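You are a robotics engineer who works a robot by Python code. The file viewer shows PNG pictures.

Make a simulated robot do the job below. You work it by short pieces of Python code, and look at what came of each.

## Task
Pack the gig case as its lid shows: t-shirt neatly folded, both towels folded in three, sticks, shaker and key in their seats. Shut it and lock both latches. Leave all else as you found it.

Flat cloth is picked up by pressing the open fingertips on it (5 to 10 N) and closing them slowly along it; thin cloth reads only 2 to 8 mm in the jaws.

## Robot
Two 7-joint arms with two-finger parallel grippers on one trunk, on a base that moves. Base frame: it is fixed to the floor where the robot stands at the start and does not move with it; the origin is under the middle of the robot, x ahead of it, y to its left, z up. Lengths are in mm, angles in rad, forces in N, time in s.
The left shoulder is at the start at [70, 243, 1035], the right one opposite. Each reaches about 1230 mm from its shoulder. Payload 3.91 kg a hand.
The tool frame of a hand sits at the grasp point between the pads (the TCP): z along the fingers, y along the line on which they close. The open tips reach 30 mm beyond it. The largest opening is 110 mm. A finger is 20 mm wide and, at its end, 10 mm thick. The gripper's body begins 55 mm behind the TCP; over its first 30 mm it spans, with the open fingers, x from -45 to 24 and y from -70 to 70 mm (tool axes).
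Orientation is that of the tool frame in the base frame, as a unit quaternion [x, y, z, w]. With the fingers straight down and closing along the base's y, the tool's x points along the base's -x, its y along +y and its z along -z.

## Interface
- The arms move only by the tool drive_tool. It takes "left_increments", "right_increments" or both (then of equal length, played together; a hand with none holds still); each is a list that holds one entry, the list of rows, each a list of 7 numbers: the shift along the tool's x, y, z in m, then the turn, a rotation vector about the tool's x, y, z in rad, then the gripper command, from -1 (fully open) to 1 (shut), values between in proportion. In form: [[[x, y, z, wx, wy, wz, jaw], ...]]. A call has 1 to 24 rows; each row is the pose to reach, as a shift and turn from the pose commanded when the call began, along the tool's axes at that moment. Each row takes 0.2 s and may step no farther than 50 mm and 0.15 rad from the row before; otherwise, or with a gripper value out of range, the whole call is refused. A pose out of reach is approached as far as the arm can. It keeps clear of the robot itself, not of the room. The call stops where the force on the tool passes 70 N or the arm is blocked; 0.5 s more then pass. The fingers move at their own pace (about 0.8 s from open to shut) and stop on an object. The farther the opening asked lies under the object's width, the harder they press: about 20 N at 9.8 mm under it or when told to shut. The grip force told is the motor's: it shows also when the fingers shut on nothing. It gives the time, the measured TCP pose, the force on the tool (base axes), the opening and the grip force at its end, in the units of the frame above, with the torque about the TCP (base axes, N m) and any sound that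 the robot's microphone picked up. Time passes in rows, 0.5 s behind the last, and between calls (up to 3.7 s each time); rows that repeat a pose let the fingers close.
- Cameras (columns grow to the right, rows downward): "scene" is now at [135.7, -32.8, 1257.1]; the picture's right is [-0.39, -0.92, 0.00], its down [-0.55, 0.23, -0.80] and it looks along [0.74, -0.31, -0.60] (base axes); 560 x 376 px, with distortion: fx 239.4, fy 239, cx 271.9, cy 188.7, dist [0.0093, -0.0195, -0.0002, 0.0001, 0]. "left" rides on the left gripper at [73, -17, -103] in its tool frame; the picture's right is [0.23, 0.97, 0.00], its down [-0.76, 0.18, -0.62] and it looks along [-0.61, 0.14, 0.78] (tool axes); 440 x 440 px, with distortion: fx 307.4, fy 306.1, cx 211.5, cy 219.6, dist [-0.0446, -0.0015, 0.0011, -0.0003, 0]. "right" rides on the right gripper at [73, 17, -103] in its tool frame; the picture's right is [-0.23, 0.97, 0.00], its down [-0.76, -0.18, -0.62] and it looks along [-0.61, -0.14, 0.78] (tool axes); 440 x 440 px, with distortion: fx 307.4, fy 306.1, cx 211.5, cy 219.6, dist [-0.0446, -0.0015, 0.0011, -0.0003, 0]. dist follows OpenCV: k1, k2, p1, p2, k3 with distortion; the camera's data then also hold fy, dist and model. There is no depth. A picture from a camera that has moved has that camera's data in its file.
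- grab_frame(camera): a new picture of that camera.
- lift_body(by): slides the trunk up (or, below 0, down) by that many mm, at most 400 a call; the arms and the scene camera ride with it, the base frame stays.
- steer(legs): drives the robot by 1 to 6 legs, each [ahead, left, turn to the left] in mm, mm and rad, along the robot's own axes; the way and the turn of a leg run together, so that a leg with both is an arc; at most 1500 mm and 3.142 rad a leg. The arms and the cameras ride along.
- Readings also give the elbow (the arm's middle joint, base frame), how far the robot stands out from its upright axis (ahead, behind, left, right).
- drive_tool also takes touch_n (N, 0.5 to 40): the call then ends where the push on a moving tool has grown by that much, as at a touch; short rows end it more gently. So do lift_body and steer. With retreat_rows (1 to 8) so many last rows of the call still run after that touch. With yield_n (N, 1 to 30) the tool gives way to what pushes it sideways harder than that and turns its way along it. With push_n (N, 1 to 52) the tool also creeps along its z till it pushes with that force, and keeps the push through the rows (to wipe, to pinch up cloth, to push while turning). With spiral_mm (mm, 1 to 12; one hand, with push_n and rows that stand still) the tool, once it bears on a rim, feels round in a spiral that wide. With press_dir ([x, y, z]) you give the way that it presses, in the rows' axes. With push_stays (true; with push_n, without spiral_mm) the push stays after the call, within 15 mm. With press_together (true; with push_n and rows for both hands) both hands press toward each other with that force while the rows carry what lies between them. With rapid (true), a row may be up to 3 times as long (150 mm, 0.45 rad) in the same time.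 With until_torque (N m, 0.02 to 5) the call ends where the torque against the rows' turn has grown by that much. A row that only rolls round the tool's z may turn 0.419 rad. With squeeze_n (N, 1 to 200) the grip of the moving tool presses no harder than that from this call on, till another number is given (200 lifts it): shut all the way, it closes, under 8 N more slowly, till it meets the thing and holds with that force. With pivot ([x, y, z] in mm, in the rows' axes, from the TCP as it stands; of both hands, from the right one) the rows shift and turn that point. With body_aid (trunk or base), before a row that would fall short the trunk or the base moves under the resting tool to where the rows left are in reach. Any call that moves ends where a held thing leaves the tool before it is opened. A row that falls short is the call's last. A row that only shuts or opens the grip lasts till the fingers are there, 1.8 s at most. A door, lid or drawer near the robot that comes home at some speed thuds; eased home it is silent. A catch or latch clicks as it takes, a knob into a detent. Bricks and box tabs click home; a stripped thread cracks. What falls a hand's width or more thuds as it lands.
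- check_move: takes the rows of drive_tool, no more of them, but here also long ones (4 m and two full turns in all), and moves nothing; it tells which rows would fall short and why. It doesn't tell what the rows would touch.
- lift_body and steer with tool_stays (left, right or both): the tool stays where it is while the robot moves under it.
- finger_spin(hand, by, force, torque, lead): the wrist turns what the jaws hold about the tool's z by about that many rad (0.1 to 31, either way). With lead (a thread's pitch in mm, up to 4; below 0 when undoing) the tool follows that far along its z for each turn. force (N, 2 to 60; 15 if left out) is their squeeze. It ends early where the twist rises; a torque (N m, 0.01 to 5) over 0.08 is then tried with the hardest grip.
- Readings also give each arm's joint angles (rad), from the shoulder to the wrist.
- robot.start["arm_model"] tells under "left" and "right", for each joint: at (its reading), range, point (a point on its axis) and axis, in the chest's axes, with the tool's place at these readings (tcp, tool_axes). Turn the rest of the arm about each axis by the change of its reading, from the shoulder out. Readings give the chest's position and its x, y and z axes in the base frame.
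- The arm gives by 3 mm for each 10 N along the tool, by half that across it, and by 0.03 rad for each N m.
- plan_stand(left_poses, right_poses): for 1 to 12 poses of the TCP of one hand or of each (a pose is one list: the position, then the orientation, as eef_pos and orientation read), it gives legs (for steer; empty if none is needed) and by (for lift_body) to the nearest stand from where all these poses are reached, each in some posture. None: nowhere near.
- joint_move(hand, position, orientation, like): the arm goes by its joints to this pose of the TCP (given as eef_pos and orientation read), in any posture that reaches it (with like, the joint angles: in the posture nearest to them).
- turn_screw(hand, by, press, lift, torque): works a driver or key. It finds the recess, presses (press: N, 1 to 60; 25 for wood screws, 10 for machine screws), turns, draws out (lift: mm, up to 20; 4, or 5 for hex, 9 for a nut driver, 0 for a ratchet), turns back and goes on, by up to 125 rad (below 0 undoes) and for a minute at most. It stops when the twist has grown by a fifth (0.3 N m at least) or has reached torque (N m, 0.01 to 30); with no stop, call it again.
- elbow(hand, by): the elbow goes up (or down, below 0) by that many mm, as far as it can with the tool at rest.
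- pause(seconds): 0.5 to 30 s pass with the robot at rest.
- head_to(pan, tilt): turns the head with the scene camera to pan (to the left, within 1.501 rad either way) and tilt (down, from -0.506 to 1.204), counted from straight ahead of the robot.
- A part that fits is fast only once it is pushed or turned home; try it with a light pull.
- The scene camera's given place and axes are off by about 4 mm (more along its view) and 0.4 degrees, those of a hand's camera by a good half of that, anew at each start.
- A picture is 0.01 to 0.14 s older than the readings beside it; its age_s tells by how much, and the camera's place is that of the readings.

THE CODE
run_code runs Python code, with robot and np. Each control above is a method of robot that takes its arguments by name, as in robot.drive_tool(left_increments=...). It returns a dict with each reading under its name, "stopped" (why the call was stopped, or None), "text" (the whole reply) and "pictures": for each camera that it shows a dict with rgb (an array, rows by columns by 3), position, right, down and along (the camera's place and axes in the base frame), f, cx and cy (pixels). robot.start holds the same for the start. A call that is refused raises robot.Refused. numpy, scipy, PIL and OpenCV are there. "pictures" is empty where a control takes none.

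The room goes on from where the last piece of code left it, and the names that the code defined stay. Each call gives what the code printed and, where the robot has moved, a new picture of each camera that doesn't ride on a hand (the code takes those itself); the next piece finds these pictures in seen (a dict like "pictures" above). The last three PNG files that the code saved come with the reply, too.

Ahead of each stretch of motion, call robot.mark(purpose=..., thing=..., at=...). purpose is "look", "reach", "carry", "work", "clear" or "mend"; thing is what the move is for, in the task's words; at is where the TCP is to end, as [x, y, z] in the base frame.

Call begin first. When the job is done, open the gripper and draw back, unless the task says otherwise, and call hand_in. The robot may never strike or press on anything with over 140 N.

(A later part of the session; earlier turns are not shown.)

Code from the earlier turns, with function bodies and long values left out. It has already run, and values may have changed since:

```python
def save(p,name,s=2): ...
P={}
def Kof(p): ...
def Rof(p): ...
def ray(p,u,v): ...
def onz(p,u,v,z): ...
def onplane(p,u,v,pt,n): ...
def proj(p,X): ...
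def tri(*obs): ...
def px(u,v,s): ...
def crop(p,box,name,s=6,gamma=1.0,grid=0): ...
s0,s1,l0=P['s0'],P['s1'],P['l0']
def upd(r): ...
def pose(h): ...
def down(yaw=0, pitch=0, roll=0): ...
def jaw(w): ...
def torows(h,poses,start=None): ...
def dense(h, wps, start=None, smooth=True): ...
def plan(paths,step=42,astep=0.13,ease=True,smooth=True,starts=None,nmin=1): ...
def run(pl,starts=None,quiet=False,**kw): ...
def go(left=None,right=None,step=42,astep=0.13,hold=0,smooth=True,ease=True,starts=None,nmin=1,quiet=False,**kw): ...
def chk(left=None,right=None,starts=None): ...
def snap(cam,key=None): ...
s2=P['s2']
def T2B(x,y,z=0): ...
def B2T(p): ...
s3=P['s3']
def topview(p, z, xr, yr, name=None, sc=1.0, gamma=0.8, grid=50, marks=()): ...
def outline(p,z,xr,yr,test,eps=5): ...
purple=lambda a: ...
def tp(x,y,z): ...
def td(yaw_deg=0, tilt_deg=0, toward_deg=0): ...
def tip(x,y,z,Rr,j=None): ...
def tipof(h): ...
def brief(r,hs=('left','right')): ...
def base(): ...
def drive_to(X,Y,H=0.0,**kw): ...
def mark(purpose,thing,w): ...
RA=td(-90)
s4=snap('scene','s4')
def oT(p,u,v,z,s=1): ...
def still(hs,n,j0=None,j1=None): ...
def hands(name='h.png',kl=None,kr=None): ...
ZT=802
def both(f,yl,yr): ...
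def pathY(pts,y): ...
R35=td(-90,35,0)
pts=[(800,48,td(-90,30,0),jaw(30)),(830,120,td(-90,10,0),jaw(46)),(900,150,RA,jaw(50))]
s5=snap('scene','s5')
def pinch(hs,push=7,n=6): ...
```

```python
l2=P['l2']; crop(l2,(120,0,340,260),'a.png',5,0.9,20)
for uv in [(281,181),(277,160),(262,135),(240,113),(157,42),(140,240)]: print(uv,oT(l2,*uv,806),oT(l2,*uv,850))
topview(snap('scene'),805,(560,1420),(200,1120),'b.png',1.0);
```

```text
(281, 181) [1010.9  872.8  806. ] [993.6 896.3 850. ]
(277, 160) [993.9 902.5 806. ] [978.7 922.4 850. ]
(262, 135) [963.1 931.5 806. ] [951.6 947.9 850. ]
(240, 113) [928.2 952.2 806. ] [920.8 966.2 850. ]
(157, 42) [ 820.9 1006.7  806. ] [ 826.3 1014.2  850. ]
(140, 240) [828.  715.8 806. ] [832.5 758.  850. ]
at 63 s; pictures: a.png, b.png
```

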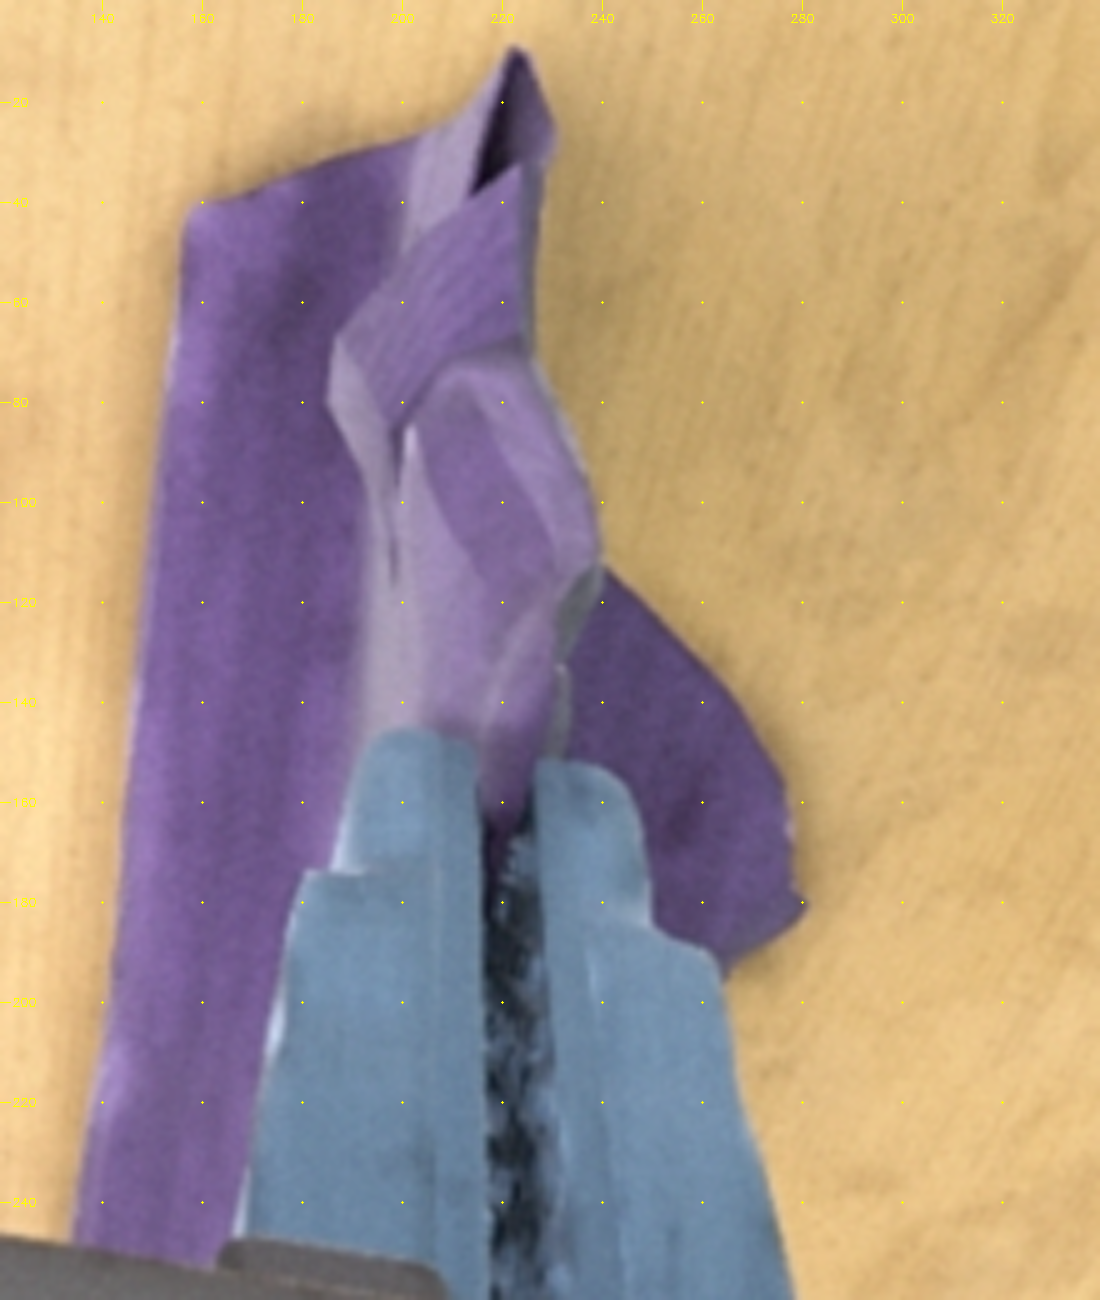

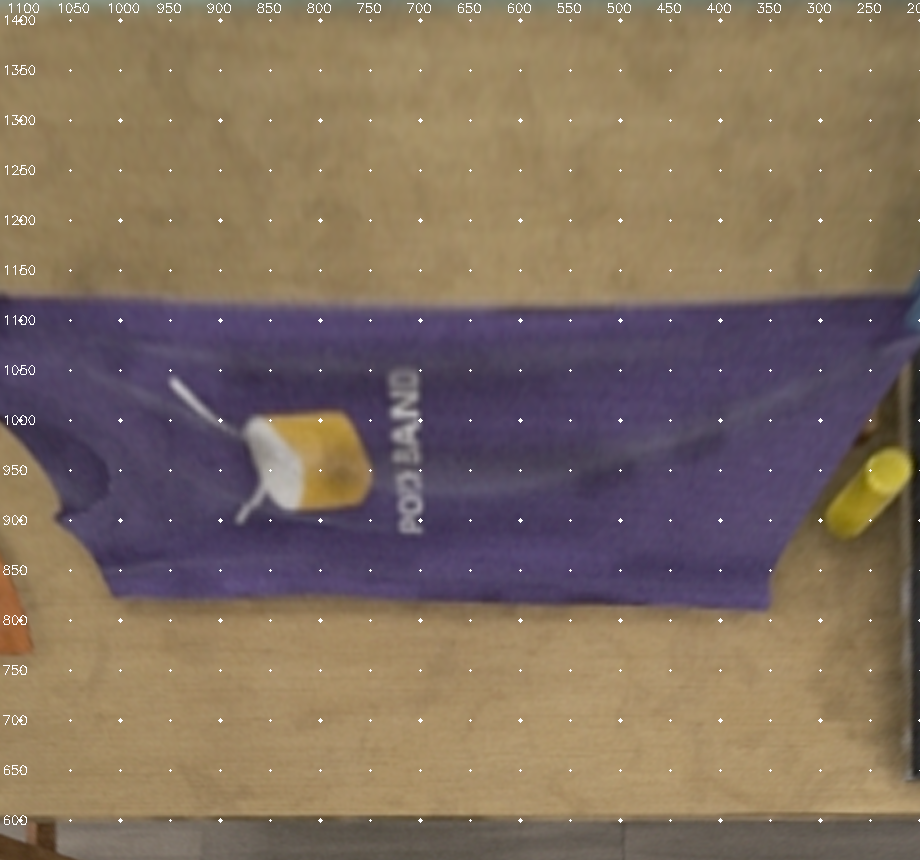

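```python
R30=td(-90,30,180)
pts=[(950,205,td(-90,6,180),None),(1040,98,td(-90,20,180),None),(1072,36,R30,None),(1085,16,R30,None)]
chk(left=pathY(pts,998),right=pathY(pts,372))
mark('work','t-shirt',pathY(pts,998)[-1])
r=go(left=pathY(pts,998),right=pathY(pts,372),step=20)
hands(); save(snap('scene'),'s.png',3)
```

```text
every row is in reach
t=67.8 stopped=None
 left tipT [1087.1  999.4  818.1] zdir [(-0.5), (-0.0), (-0.87)] xdir [(-0.0), (1.0), (0.0)] F_T [ 0.1 -0.3  0.2] Tq [-0.04, -0.03, 0.02] w 3.6 g 19.7 elbowT [ 795. 1265. 1189.] j [1.333, 0.71, -1.719, 1.353, 1.766, -1.644, -0.934]
 right tipT [1085.5  372.5  818.1] zdir [(-0.5), (0.0), (-0.87)] xdir [(0.0), (1.0), (0.0)] F_T [0.5 1.  0.5] Tq [-0.01, 0.02, 0.03] w 4.3 g 20.0 elbowT [ 764.  120. 1124.] j [1.14, 0.735, -1.398, 1.351, -1.56, 1.803, -0.949]
 left joints allow a turn about the tool's z of: [1.92, -4.014] | right joints allow a turn about the tool's z of: [3.84, -1.92]
at 68 s; pictures: scene, h.png, s.png
```

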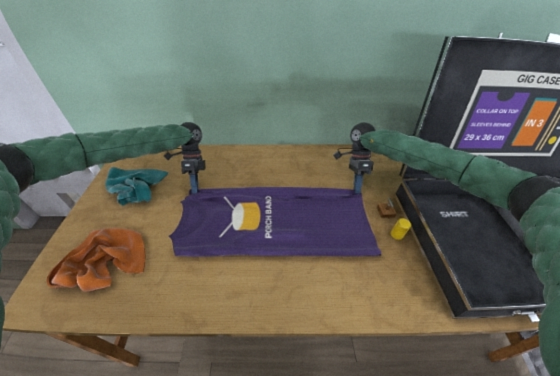

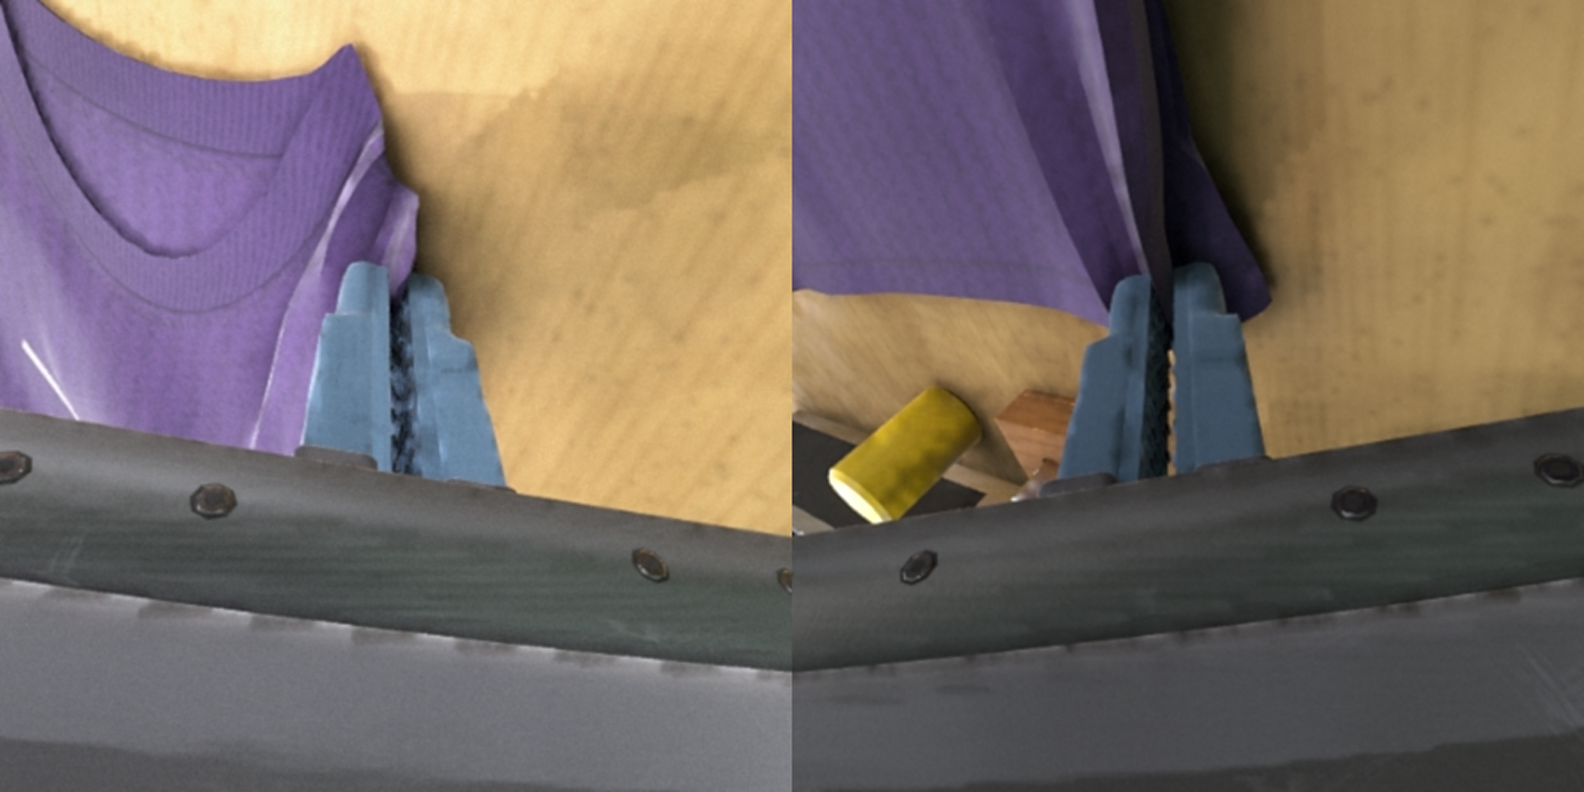

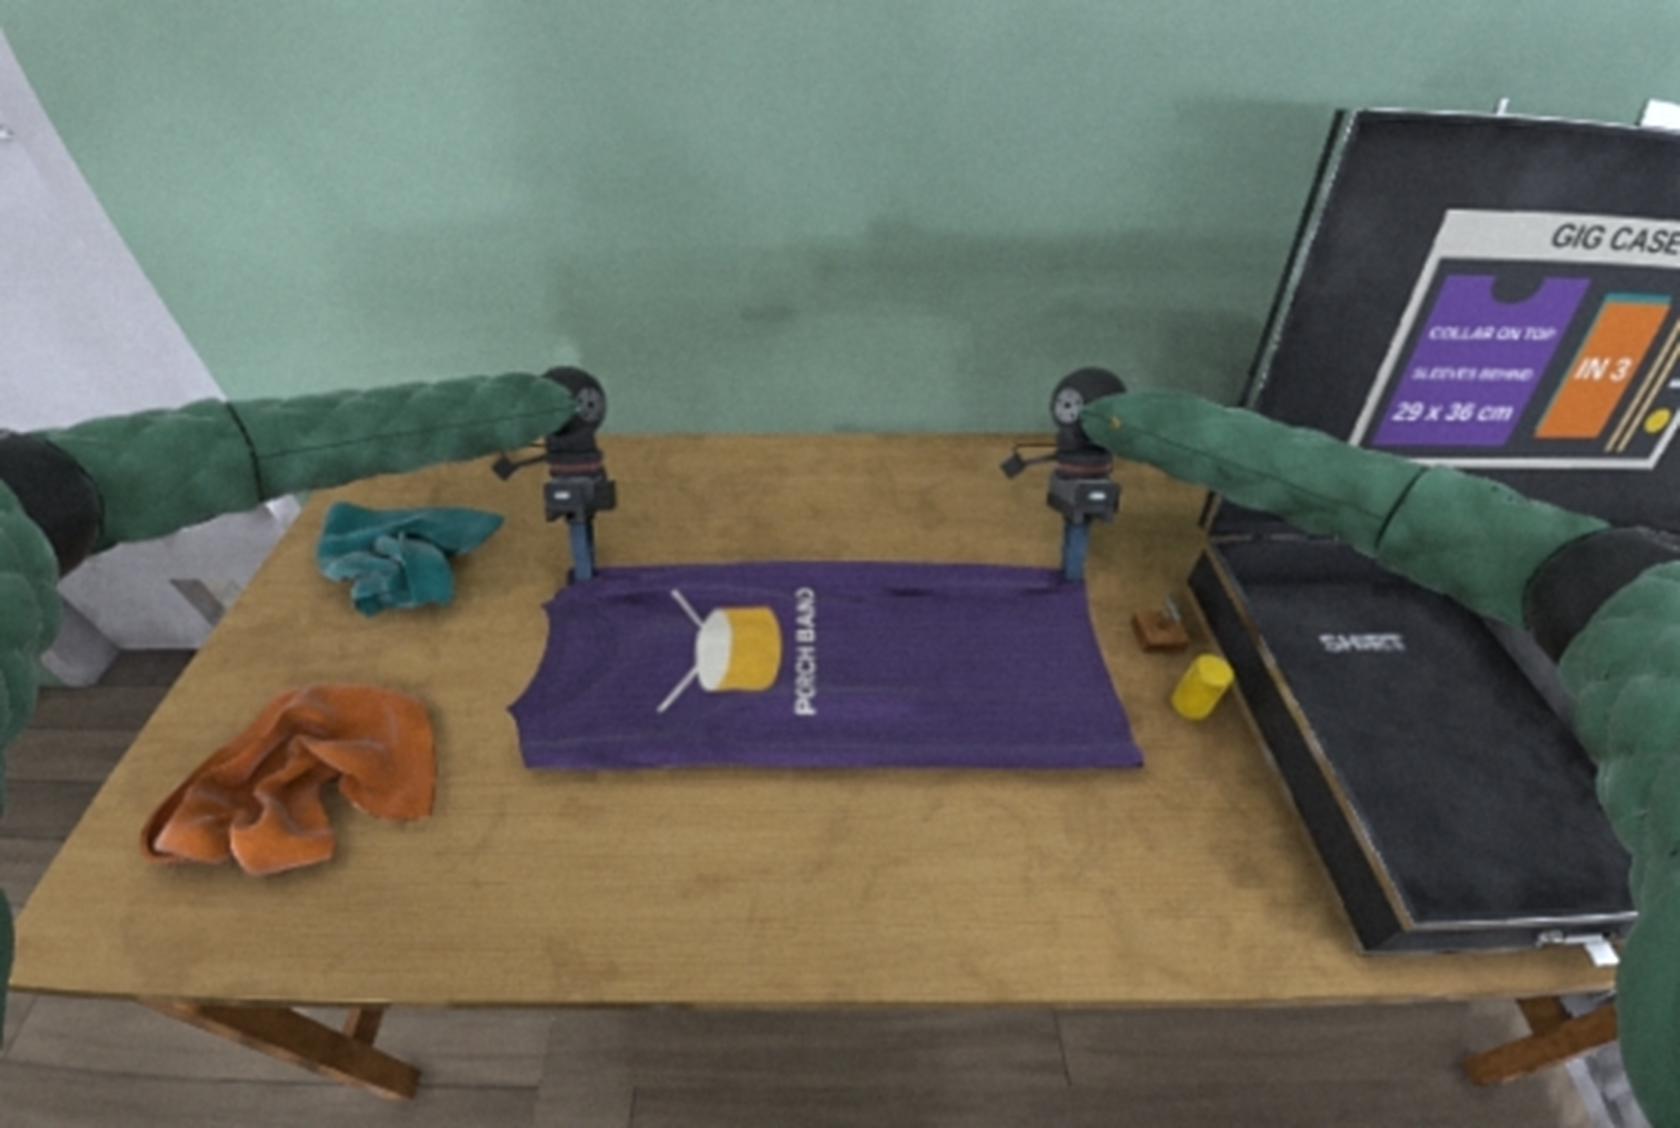

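```python
mark('clear','t-shirt',tip(1100,998,ZT+130,RA))
r=upd(robot.drive_tool(**still(('left','right'),1,None,jaw(24))))
pts=[(1118,46,td(-90,26,180),jaw(30)),(1120,105,td(-80,10,180),jaw(46))]
go(left=pathY(pts,998)+[tip(1060,990,ZT+150,td(-65),jaw(50))],right=pathY(pts,372)+[tip(1100,400,ZT+150,td(-65),jaw(50))],step=30)
s6=snap('scene','s6'); topview(s6,808,(700,1250),(250,1120),'a.png',1.7); print(outline(s6,808,(700,1150),(300,1100),purple,3)[0].tolist()); hands();
```

```text
t=71.2 stopped=None
 left tipT [1059.3  989.9  952. ] zdir [(0.0), (0.0), (-1.0)] xdir [(-0.42), (0.91), (0.0)] F_T [ 0.1 -0.   0. ] Tq [0.02, 0.02, 0.0] w 50.0 g 0.1 elbowT [ 719. 1358. 1264.] j [1.494, 0.948, -1.686, 1.854, 1.468, -1.407, -0.218]
 right tipT [1099.8  400.9  952. ] zdir [(-0.0), (-0.0), (-1.0)] xdir [(-0.42), (0.91), (-0.0)] F_T [-0.   0.3  0.7] Tq [-0.04, -0.01, 0.01] w 49.3 g 0.0 elbowT [ 725.   57. 1184.] j [1.239, 0.892, -1.333, 1.749, -1.787, 1.58, -1.178]
 left joints allow a turn about the tool's z of: [2.618, -3.142] | right joints allow a turn about the tool's z of: [4.189, -1.745]
[[1126, 345], [1132, 360], [1123, 598], [1122, 751], [1116, 863], [1120, 957], [1115, 1008], [1110, 1014], [1090, 1018], [1051, 1041], [1009, 1025], [950, 1023], [897, 1043], [876, 1028], [828, 1009], [822, 1001], [818, 956], [822, 837], [817, 480], [820, 362], [833, 349], [857, 354], [1008, 358], [1081, 354]]
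at 71 s; pictures: scene, a.png, h.png
```

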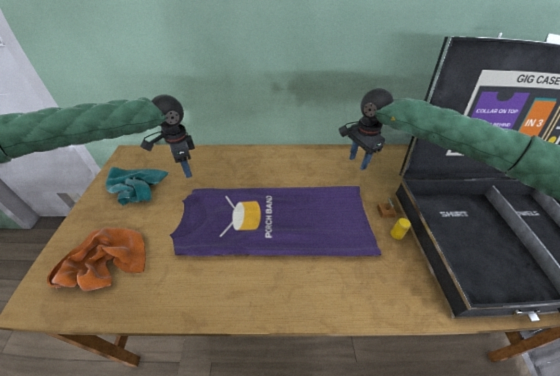

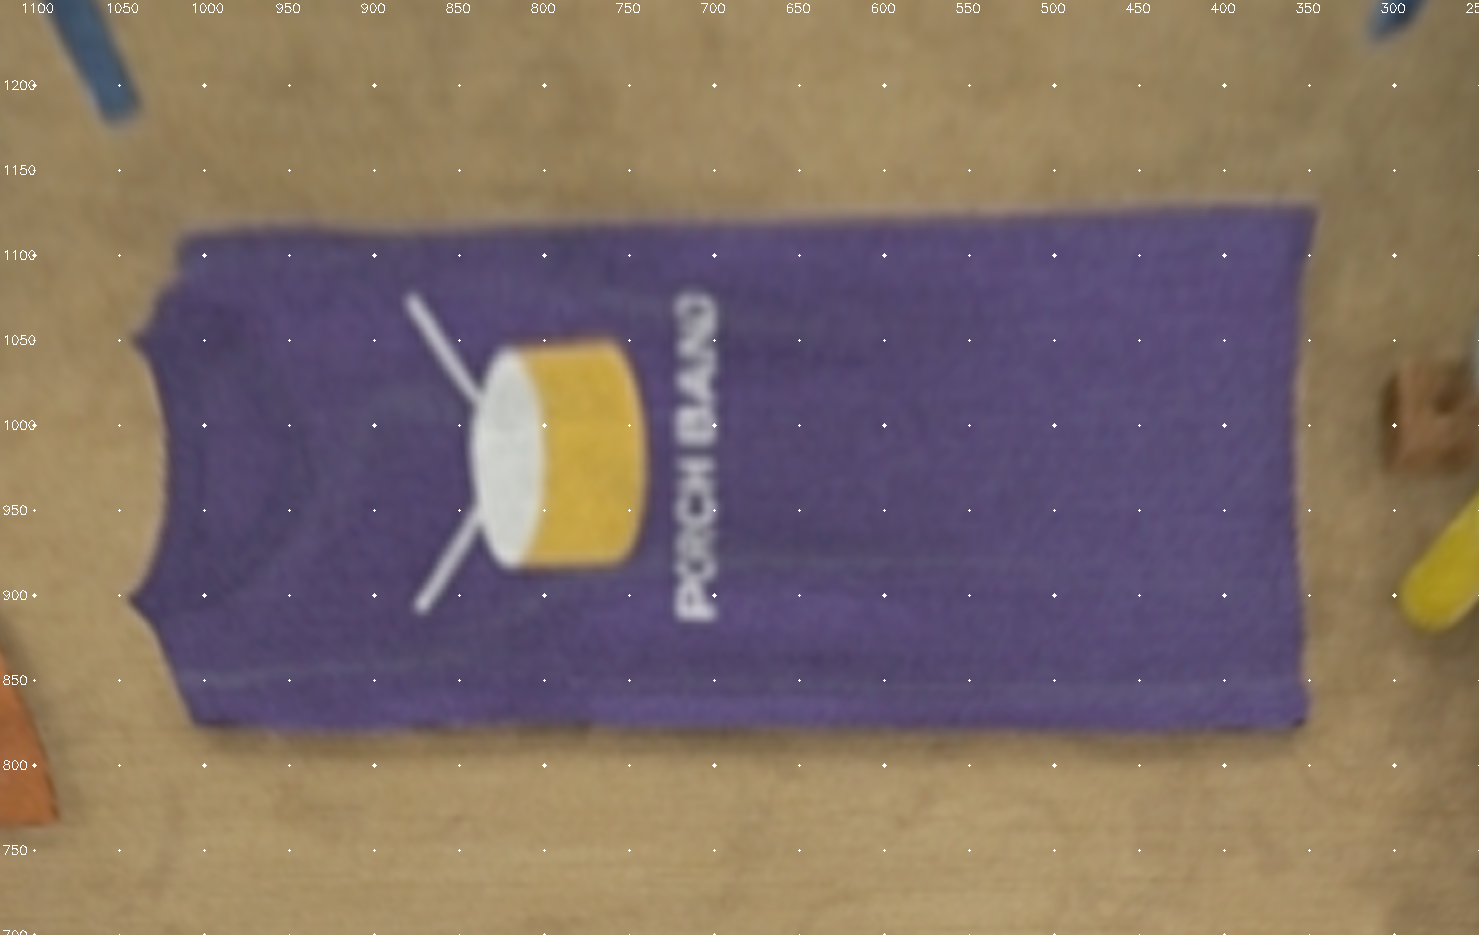

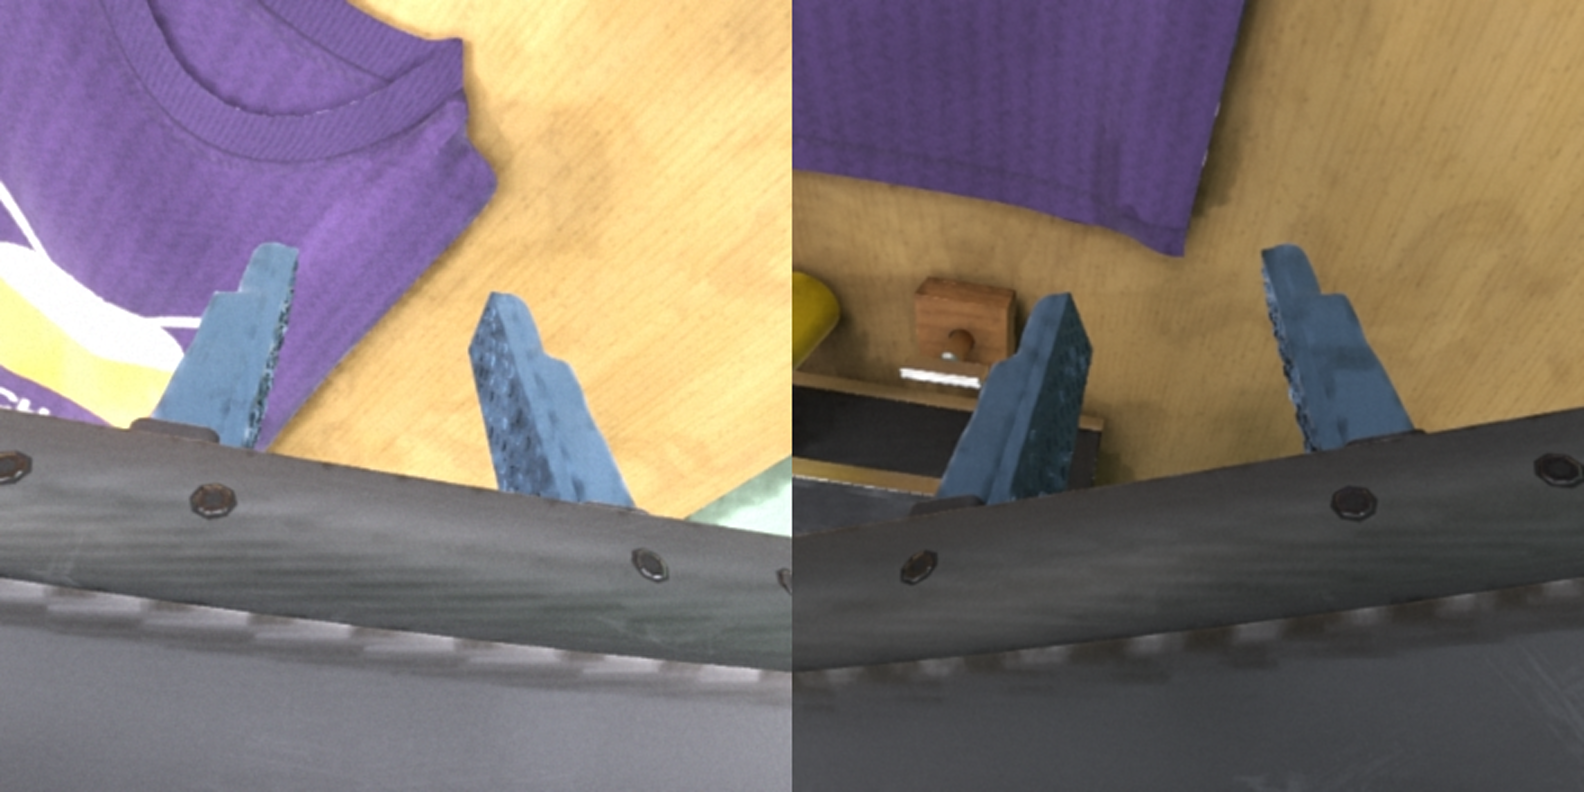

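```python
def tT(*obs):
    X,e=tri(*obs); return B2T(X).round(1).tolist(),e
crop(s4,(390,165,560,325),'a.png',7,0.55,10)
print('div1 far top',tT((s0,145.5,140.5),(s1,426.5,157.5),(s2,273.3,219),(s3,*px(1469,505,3))))
print('div2 far top',tT((s0,194.5,130),(s2,316.5,217),(s3,*px(1602,507,3))))
print('floor BL',tT((s0,40,180),(s1,332,152),(s2,192,232.5)))
print('rim FR',tT((s0,287.5,157.5),(s2,418,272)), oT(s2,418,272,884),oT(s0,287.5,157.5,884))
for z in (860,868,876): print(z,oT(l0,387,90,z,2),oT(l0,390,510,z,2),oT(s2,289,279,z),oT(s2,273.3,219,z),oT(s2,357,274,z),oT(s2,316.5,217,z))
topview(s2,812,(600,1150),(-520,260),'b.png',1.8,0.55);
```

```text
div1 far top ([1071.7, -131.7, 863.0], [1.2, 1.5, 1.3, 1.0])
div2 far top ([1068.9, -319.5, 863.1], [3.3, 0.1, 3.3])
floor BL ([1057.7, 203.3, 822.6], [1.3, 1.2, 2.0])
rim FR ([644.7, -471.5, 883.1], [0.2, 0.2]) [ 643.7 -470.8  884. ] [ 643.1 -470.2  884. ]
860 [ 655.6 -129.4  860. ] [ 917.1 -128.4  860. ] [ 684.6 -127.4  860. ] [1075.3 -132.   860. ] [ 684.5 -320.9  860. ] [1075.7 -321.5  860. ]
868 [ 654.4 -129.   868. ] [ 909.1 -128.   868. ] [ 674.6 -125.3  868. ] [1057.9 -129.8  868. ] [ 674.5 -315.2  868. ] [1058.3 -315.9  868. ]
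876 [ 653.2 -128.6  876. ] [ 901.1 -127.6  876. ] [ 664.5 -123.2  876. ] [1040.6 -127.7  876. ] [ 664.4 -309.5  876. ] [1041.  -310.2  876. ]
at 71 s; pictures: a.png, b.png
```

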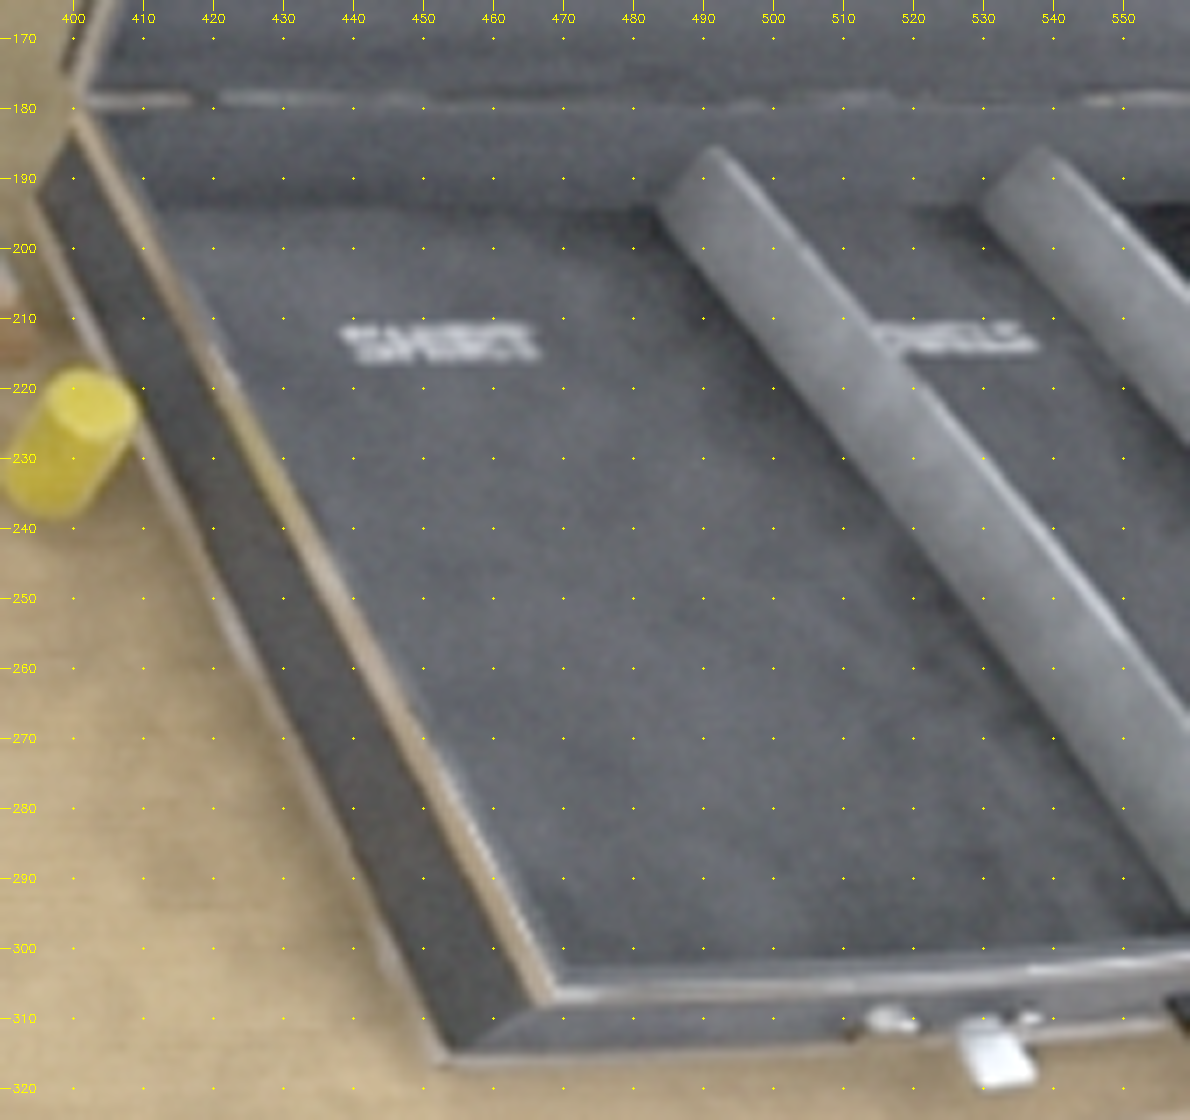

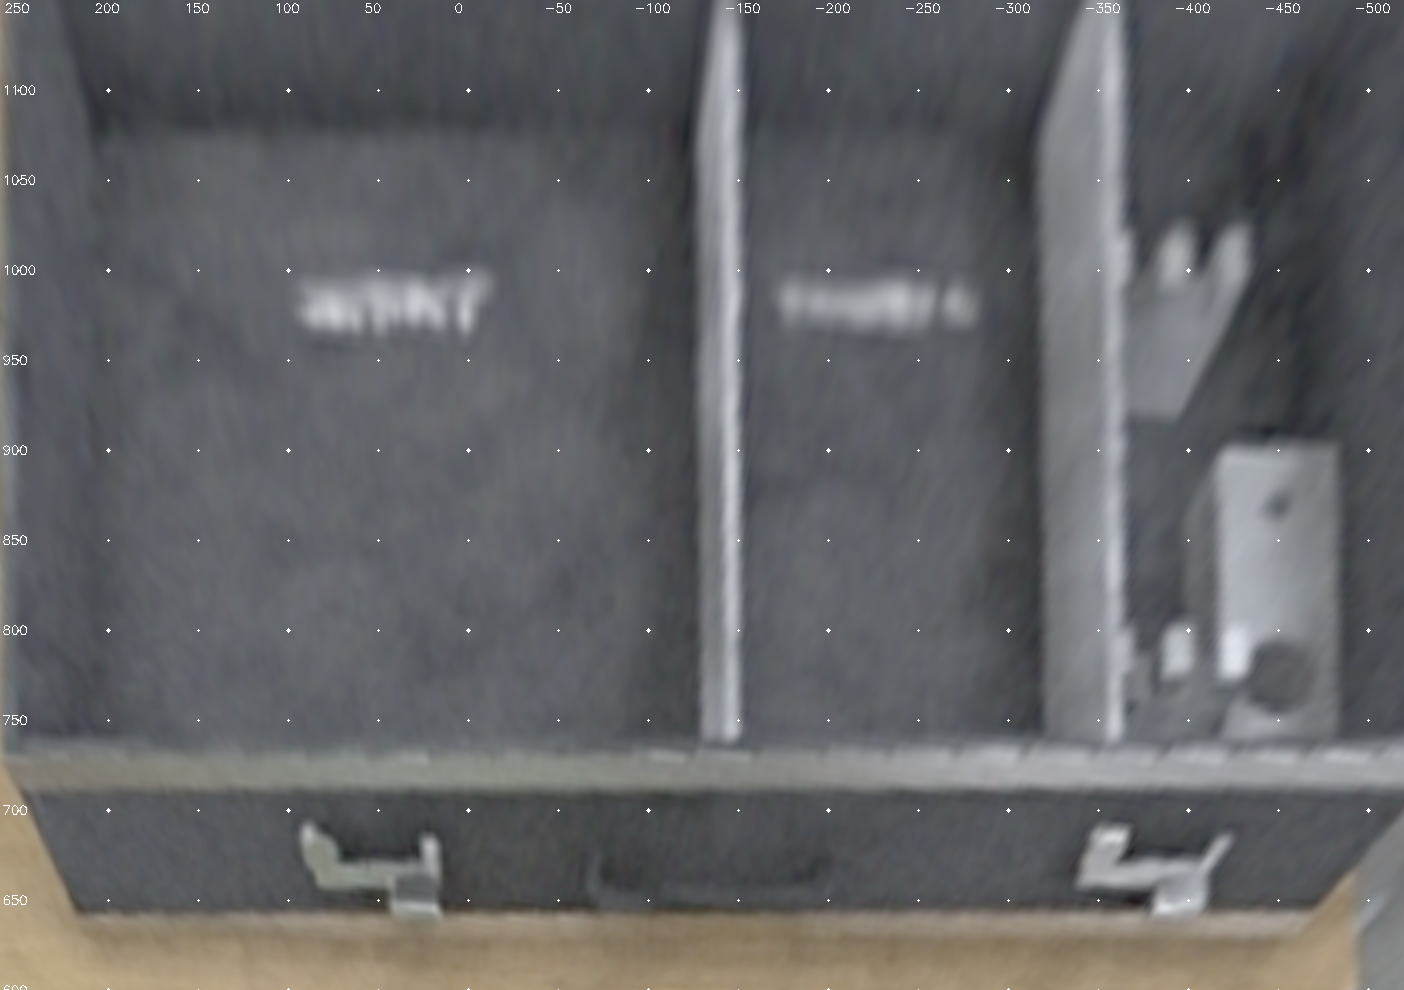

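```python
R0=td(0)
wl=[tip(900,800,ZT+120,td(-25),jaw(56)),tip(853,686,ZT+35,R0,jaw(56)),tip(853,686,ZT+10,R0)]
wr=[tip(1090,590,ZT+120,td(-25),jaw(56)),tip(1087,686,ZT+35,R0,jaw(56)),tip(1087,686,ZT+10,R0)]
chk(left=wl,right=wr)
mark('reach','t-shirt',wl[-1])
go(left=wl,right=wr,step=32)
hands();
```

```text
every row is in reach
t=74.6 stopped=None
 left tipT [852.9 685.5 811.7] zdir [(-0.0), (0.0), (-1.0)] xdir [(-1.0), (0.0), (0.0)] F_T [0.2 0.1 0.1] Tq [0.0, 0.02, 0.01] w 55.8 g 0.0 elbowT [ 831. 1178. 1125.] j [1.227, 0.522, -1.74, 2.08, 1.133, -1.435, 1.613]
 right tipT [1087.3  685.9  813.1] zdir [(-0.0), (0.0), (-1.0)] xdir [(-1.0), (0.0), (0.0)] F_T [-0.1  0.2  0.3] Tq [-0.03, -0.02, 0.01] w 55.4 g 0.0 elbowT [ 841.  249. 1112.] j [1.192, 0.457, -1.524, 1.593, -1.92, 1.456, -1.995]
 left joints allow a turn about the tool's z of: [4.712, -1.745] | right joints allow a turn about the tool's z of: [5.585, -1.047]
at 75 s; pictures: scene, h.png
```

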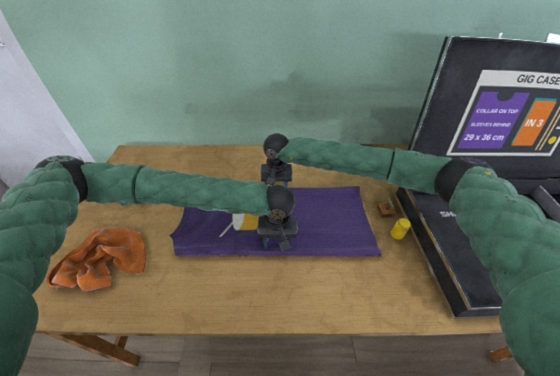

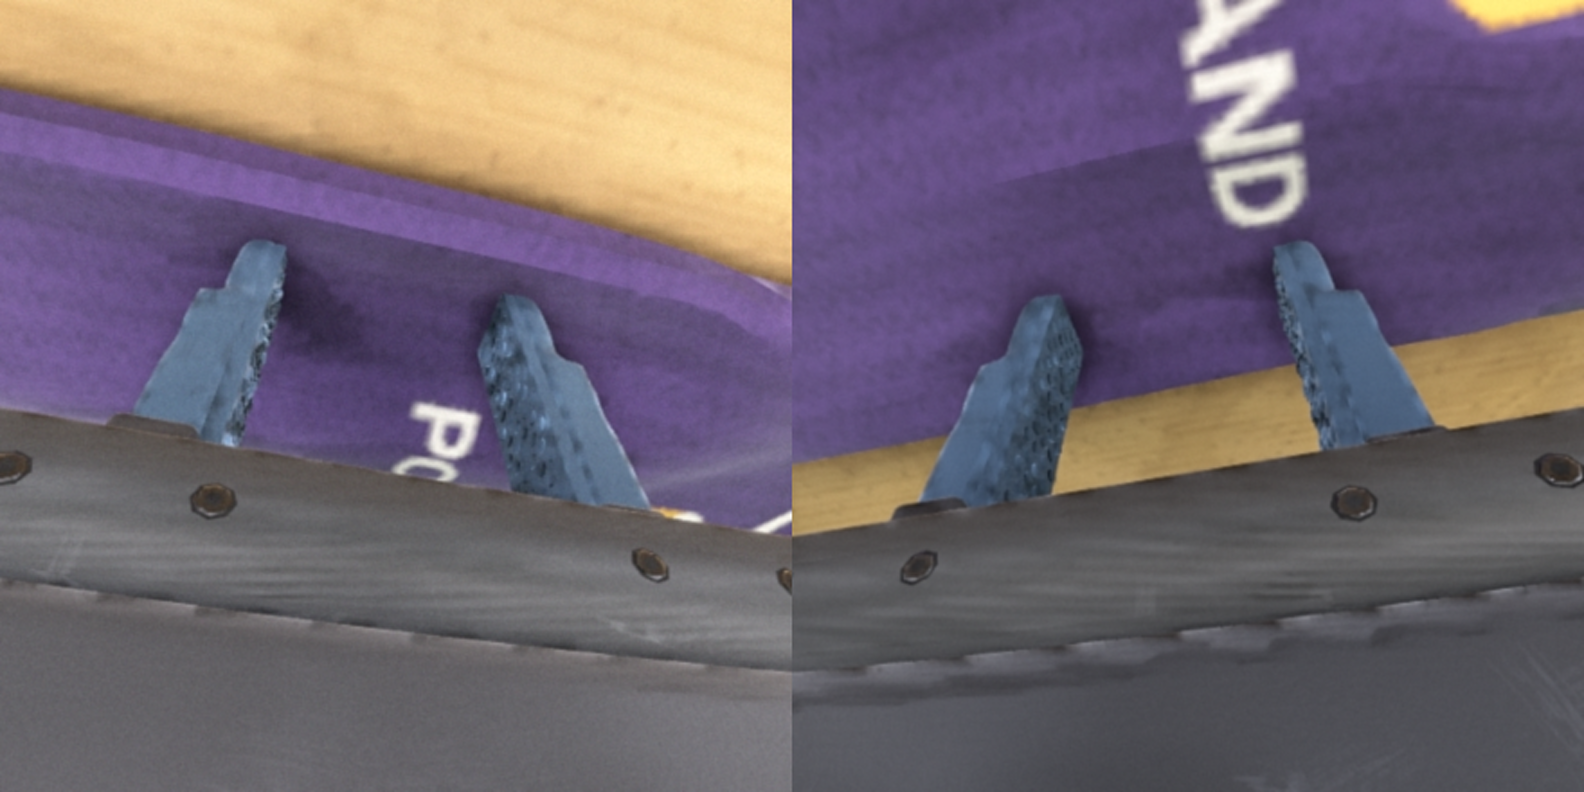

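```python
mark('work','t-shirt',tip(853,686,ZT,R0))
r=upd(robot.drive_tool(**still(('left','right'),4),push_n=8)); brief(r)
r=upd(robot.drive_tool(**still(('left','right'),6,None,1.0),push_n=8)); brief(r)
hands(); save(snap('scene'),'s.png',3)
```

```text
t=76.0 stopped=None
 left tipT [853.  685.7 804.8] zdir [(-0.0), (0.0), (-1.0)] xdir [(-1.0), (-0.0), (0.0)] F_T [-0.8  0.2  4.8] Tq [0.04, 0.03, 0.01] w 55.8 g 0.0 elbowT [ 829. 1177. 1121.] j [1.216, 0.522, -1.742, 2.07, 1.124, -1.429, 1.613]
 right tipT [1087.4  686.5  806.4] zdir [(0.0), (0.0), (-1.0)] xdir [(-1.0), (0.0), (-0.0)] F_T [-0.2 -0.9  7.8] Tq [-0.02, 0.02, 0.01] w 55.4 g 0.1 elbowT [ 840.  251. 1109.] j [1.185, 0.454, -1.527, 1.583, -1.925, 1.445, -1.998]
 left joints allow a turn about the tool's z of: [4.887, -1.92] | right joints allow a turn about the tool's z of: [5.585, -1.047]
t=77.9 stopped=None
 left tipT [852.9 685.3 804.7] zdir [(-0.0), (0.0), (-1.0)] xdir [(-1.0), (-0.0), (0.0)] F_T [0.5 0.3 7.5] Tq [0.05, 0.0, 0.02] w 8.3 g 16.1 elbowT [ 829. 1177. 1120.] j [1.215, 0.522, -1.74, 2.072, 1.121, -1.428, 1.613]
 right tipT [1087.5  686.2  806.3] zdir [(0.0), (0.01), (-1.0)] xdir [(-1.0), (0.0), (-0.0)] F_T [-0.5  0.7  7.6] Tq [0.1, 0.09, -0.01] w 9.4 g 19.9 elbowT [ 840.  250. 1108.] j [1.185, 0.456, -1.525, 1.583, -1.925, 1.442, -1.998]
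 left joints allow a turn about the tool's z of: [4.887, -1.92] | right joints allow a turn about the tool's z of: [5.585, -1.047]
at 78 s; pictures: scene, h.png, s.png
```

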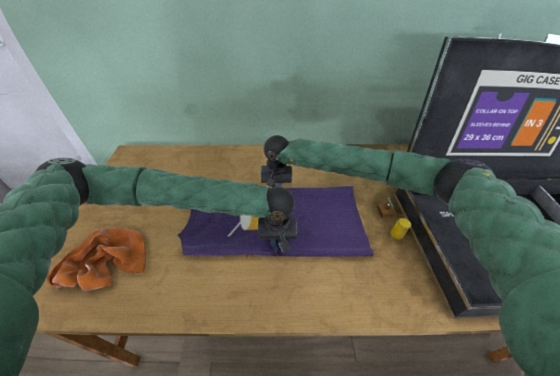

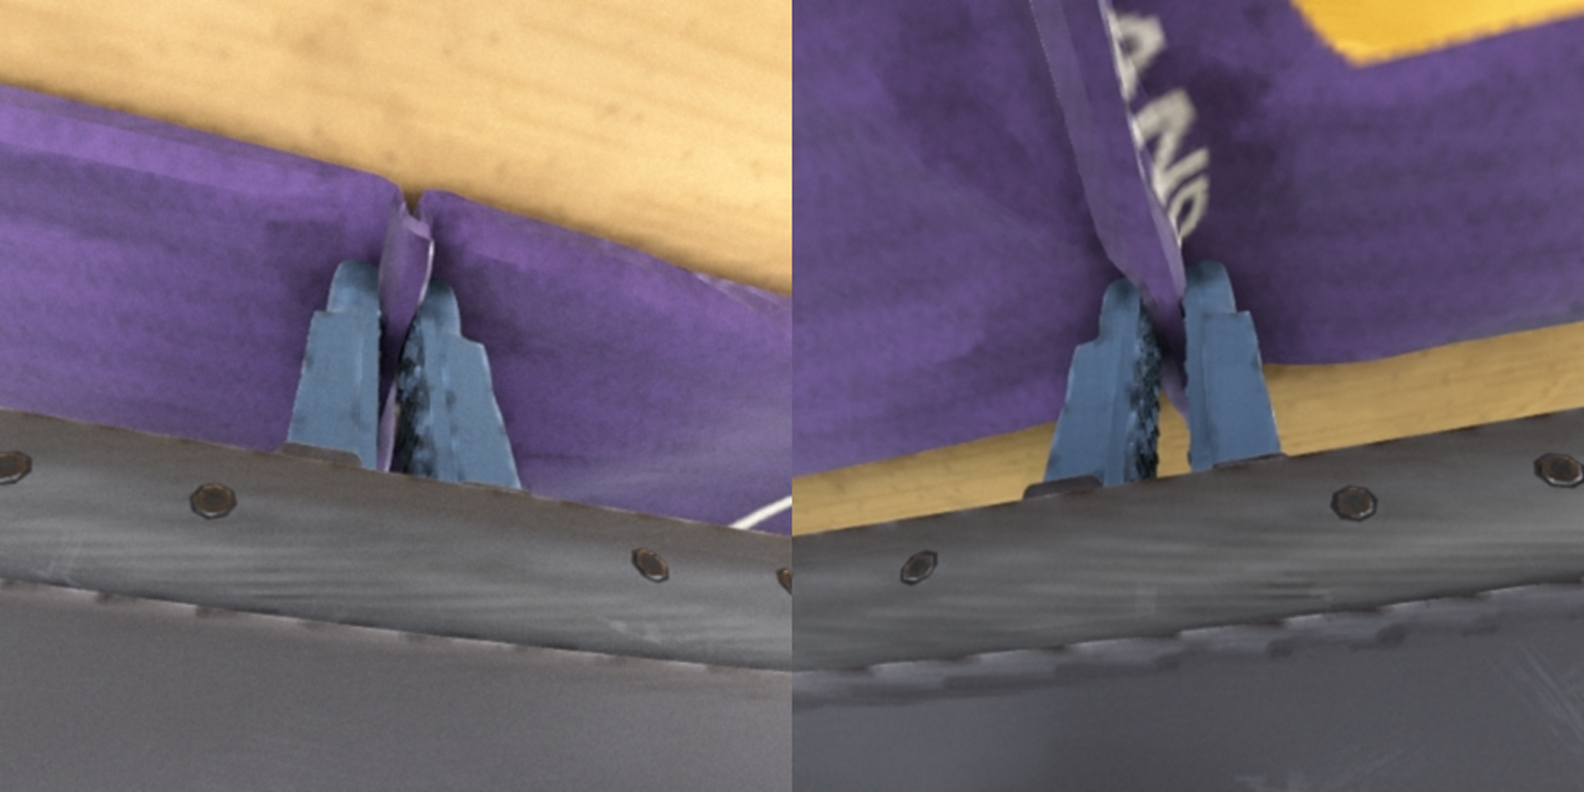

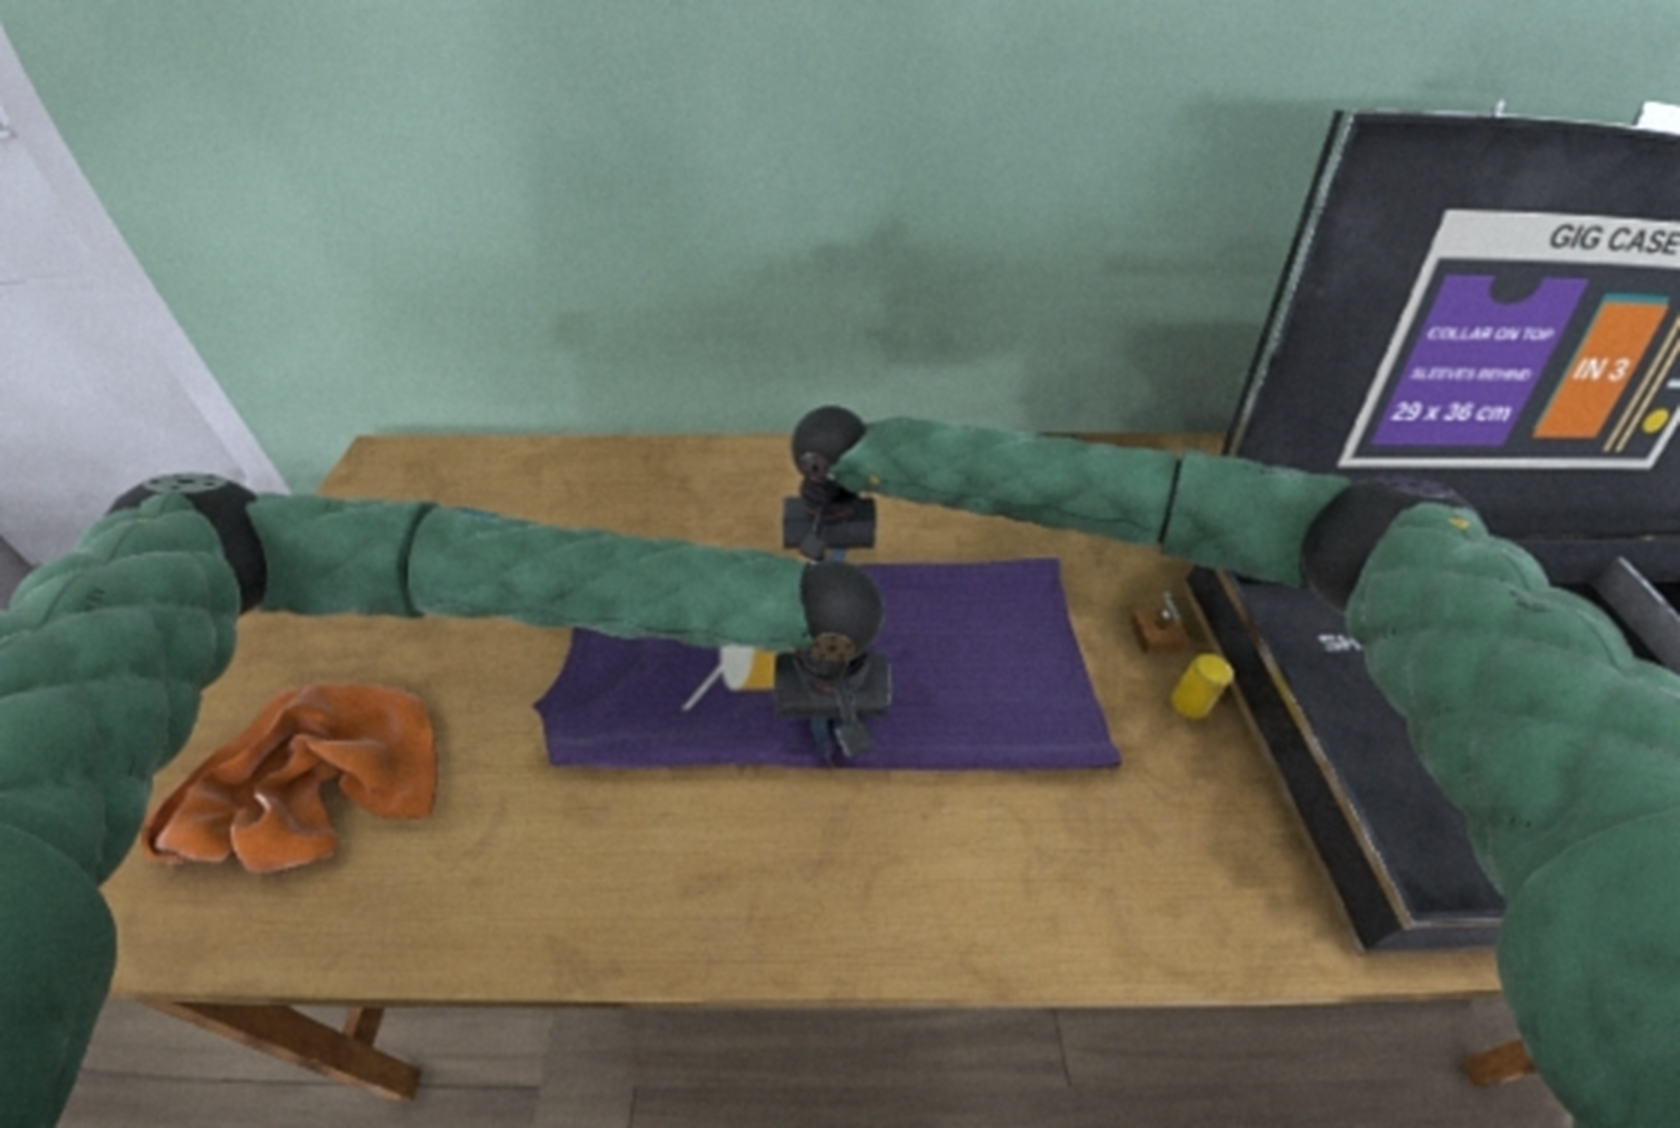

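```python
def pair(pts,half):
    # pts: (cx,cy,z,yaw_deg,tilt,toward[,jaw]); hands lie along the tool x axis
    Lw=[];Rw=[]
    for q in pts:
        cx,cy,z,ps,ti,to=q[:6]; j=q[6] if len(q)>6 else None; a=np.radians(ps); d=half*np.array([np.cos(a),np.sin(a)]); Rr=td(ps,ti,to)
        Lw.append(tip(cx-d[0],cy-d[1],z,Rr,j)); Rw.append(tip(cx+d[0],cy+d[1],z,Rr,j))
    return dict(left=Lw,right=Rw)
HS=118
w=pair([(970,686,900,0,0,0),(968,686,1140,0,0,0),(962,686,1160,-15,0,0),(958,686,1165,-30,0,0),(955,686,1165,-45,0,0),(952,686,1165,-60,0,0),(950,686,1165,-75,0,0),(950,686,1165,-90,0,0)],HS)
chk(**w)
mark('carry','t-shirt',tip(700,158,830,RA))
go(**w,step=24,astep=0.1)
hands(); save(snap('scene'),'s.png',3)
```

```text
every row is in reach
t=86.1 stopped=None
 left tipT [ 949.3  803.4 1162.3] zdir [(0.0), (-0.0), (-1.0)] xdir [(-0.0), (1.0), (-0.0)] F_T [ 0.1 -0.3 -0.7] Tq [-0.01, 0.01, 0.06] w 7.9 g 15.1 elbowT [ 801. 1275. 1286.] j [1.527, 0.731, -1.323, 2.096, 1.644, -1.773, -0.201]
 right tipT [ 950.2  568.6 1162. ] zdir [(0.0), (-0.0), (-1.0)] xdir [(-0.01), (1.0), (-0.0)] F_T [-0.2  0.4  0.2] Tq [0.02, -0.03, 0.09] w 8.6 g 18.9 elbowT [ 785.  100. 1297.] j [1.555, 0.778, -1.354, 2.107, -1.487, 1.751, -0.244]
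 left joints allow a turn about the tool's z of: [2.793, -3.142] | right joints allow a turn about the tool's z of: [3.142, -2.618]
at 88 s; pictures: scene, h.png, s.png
```

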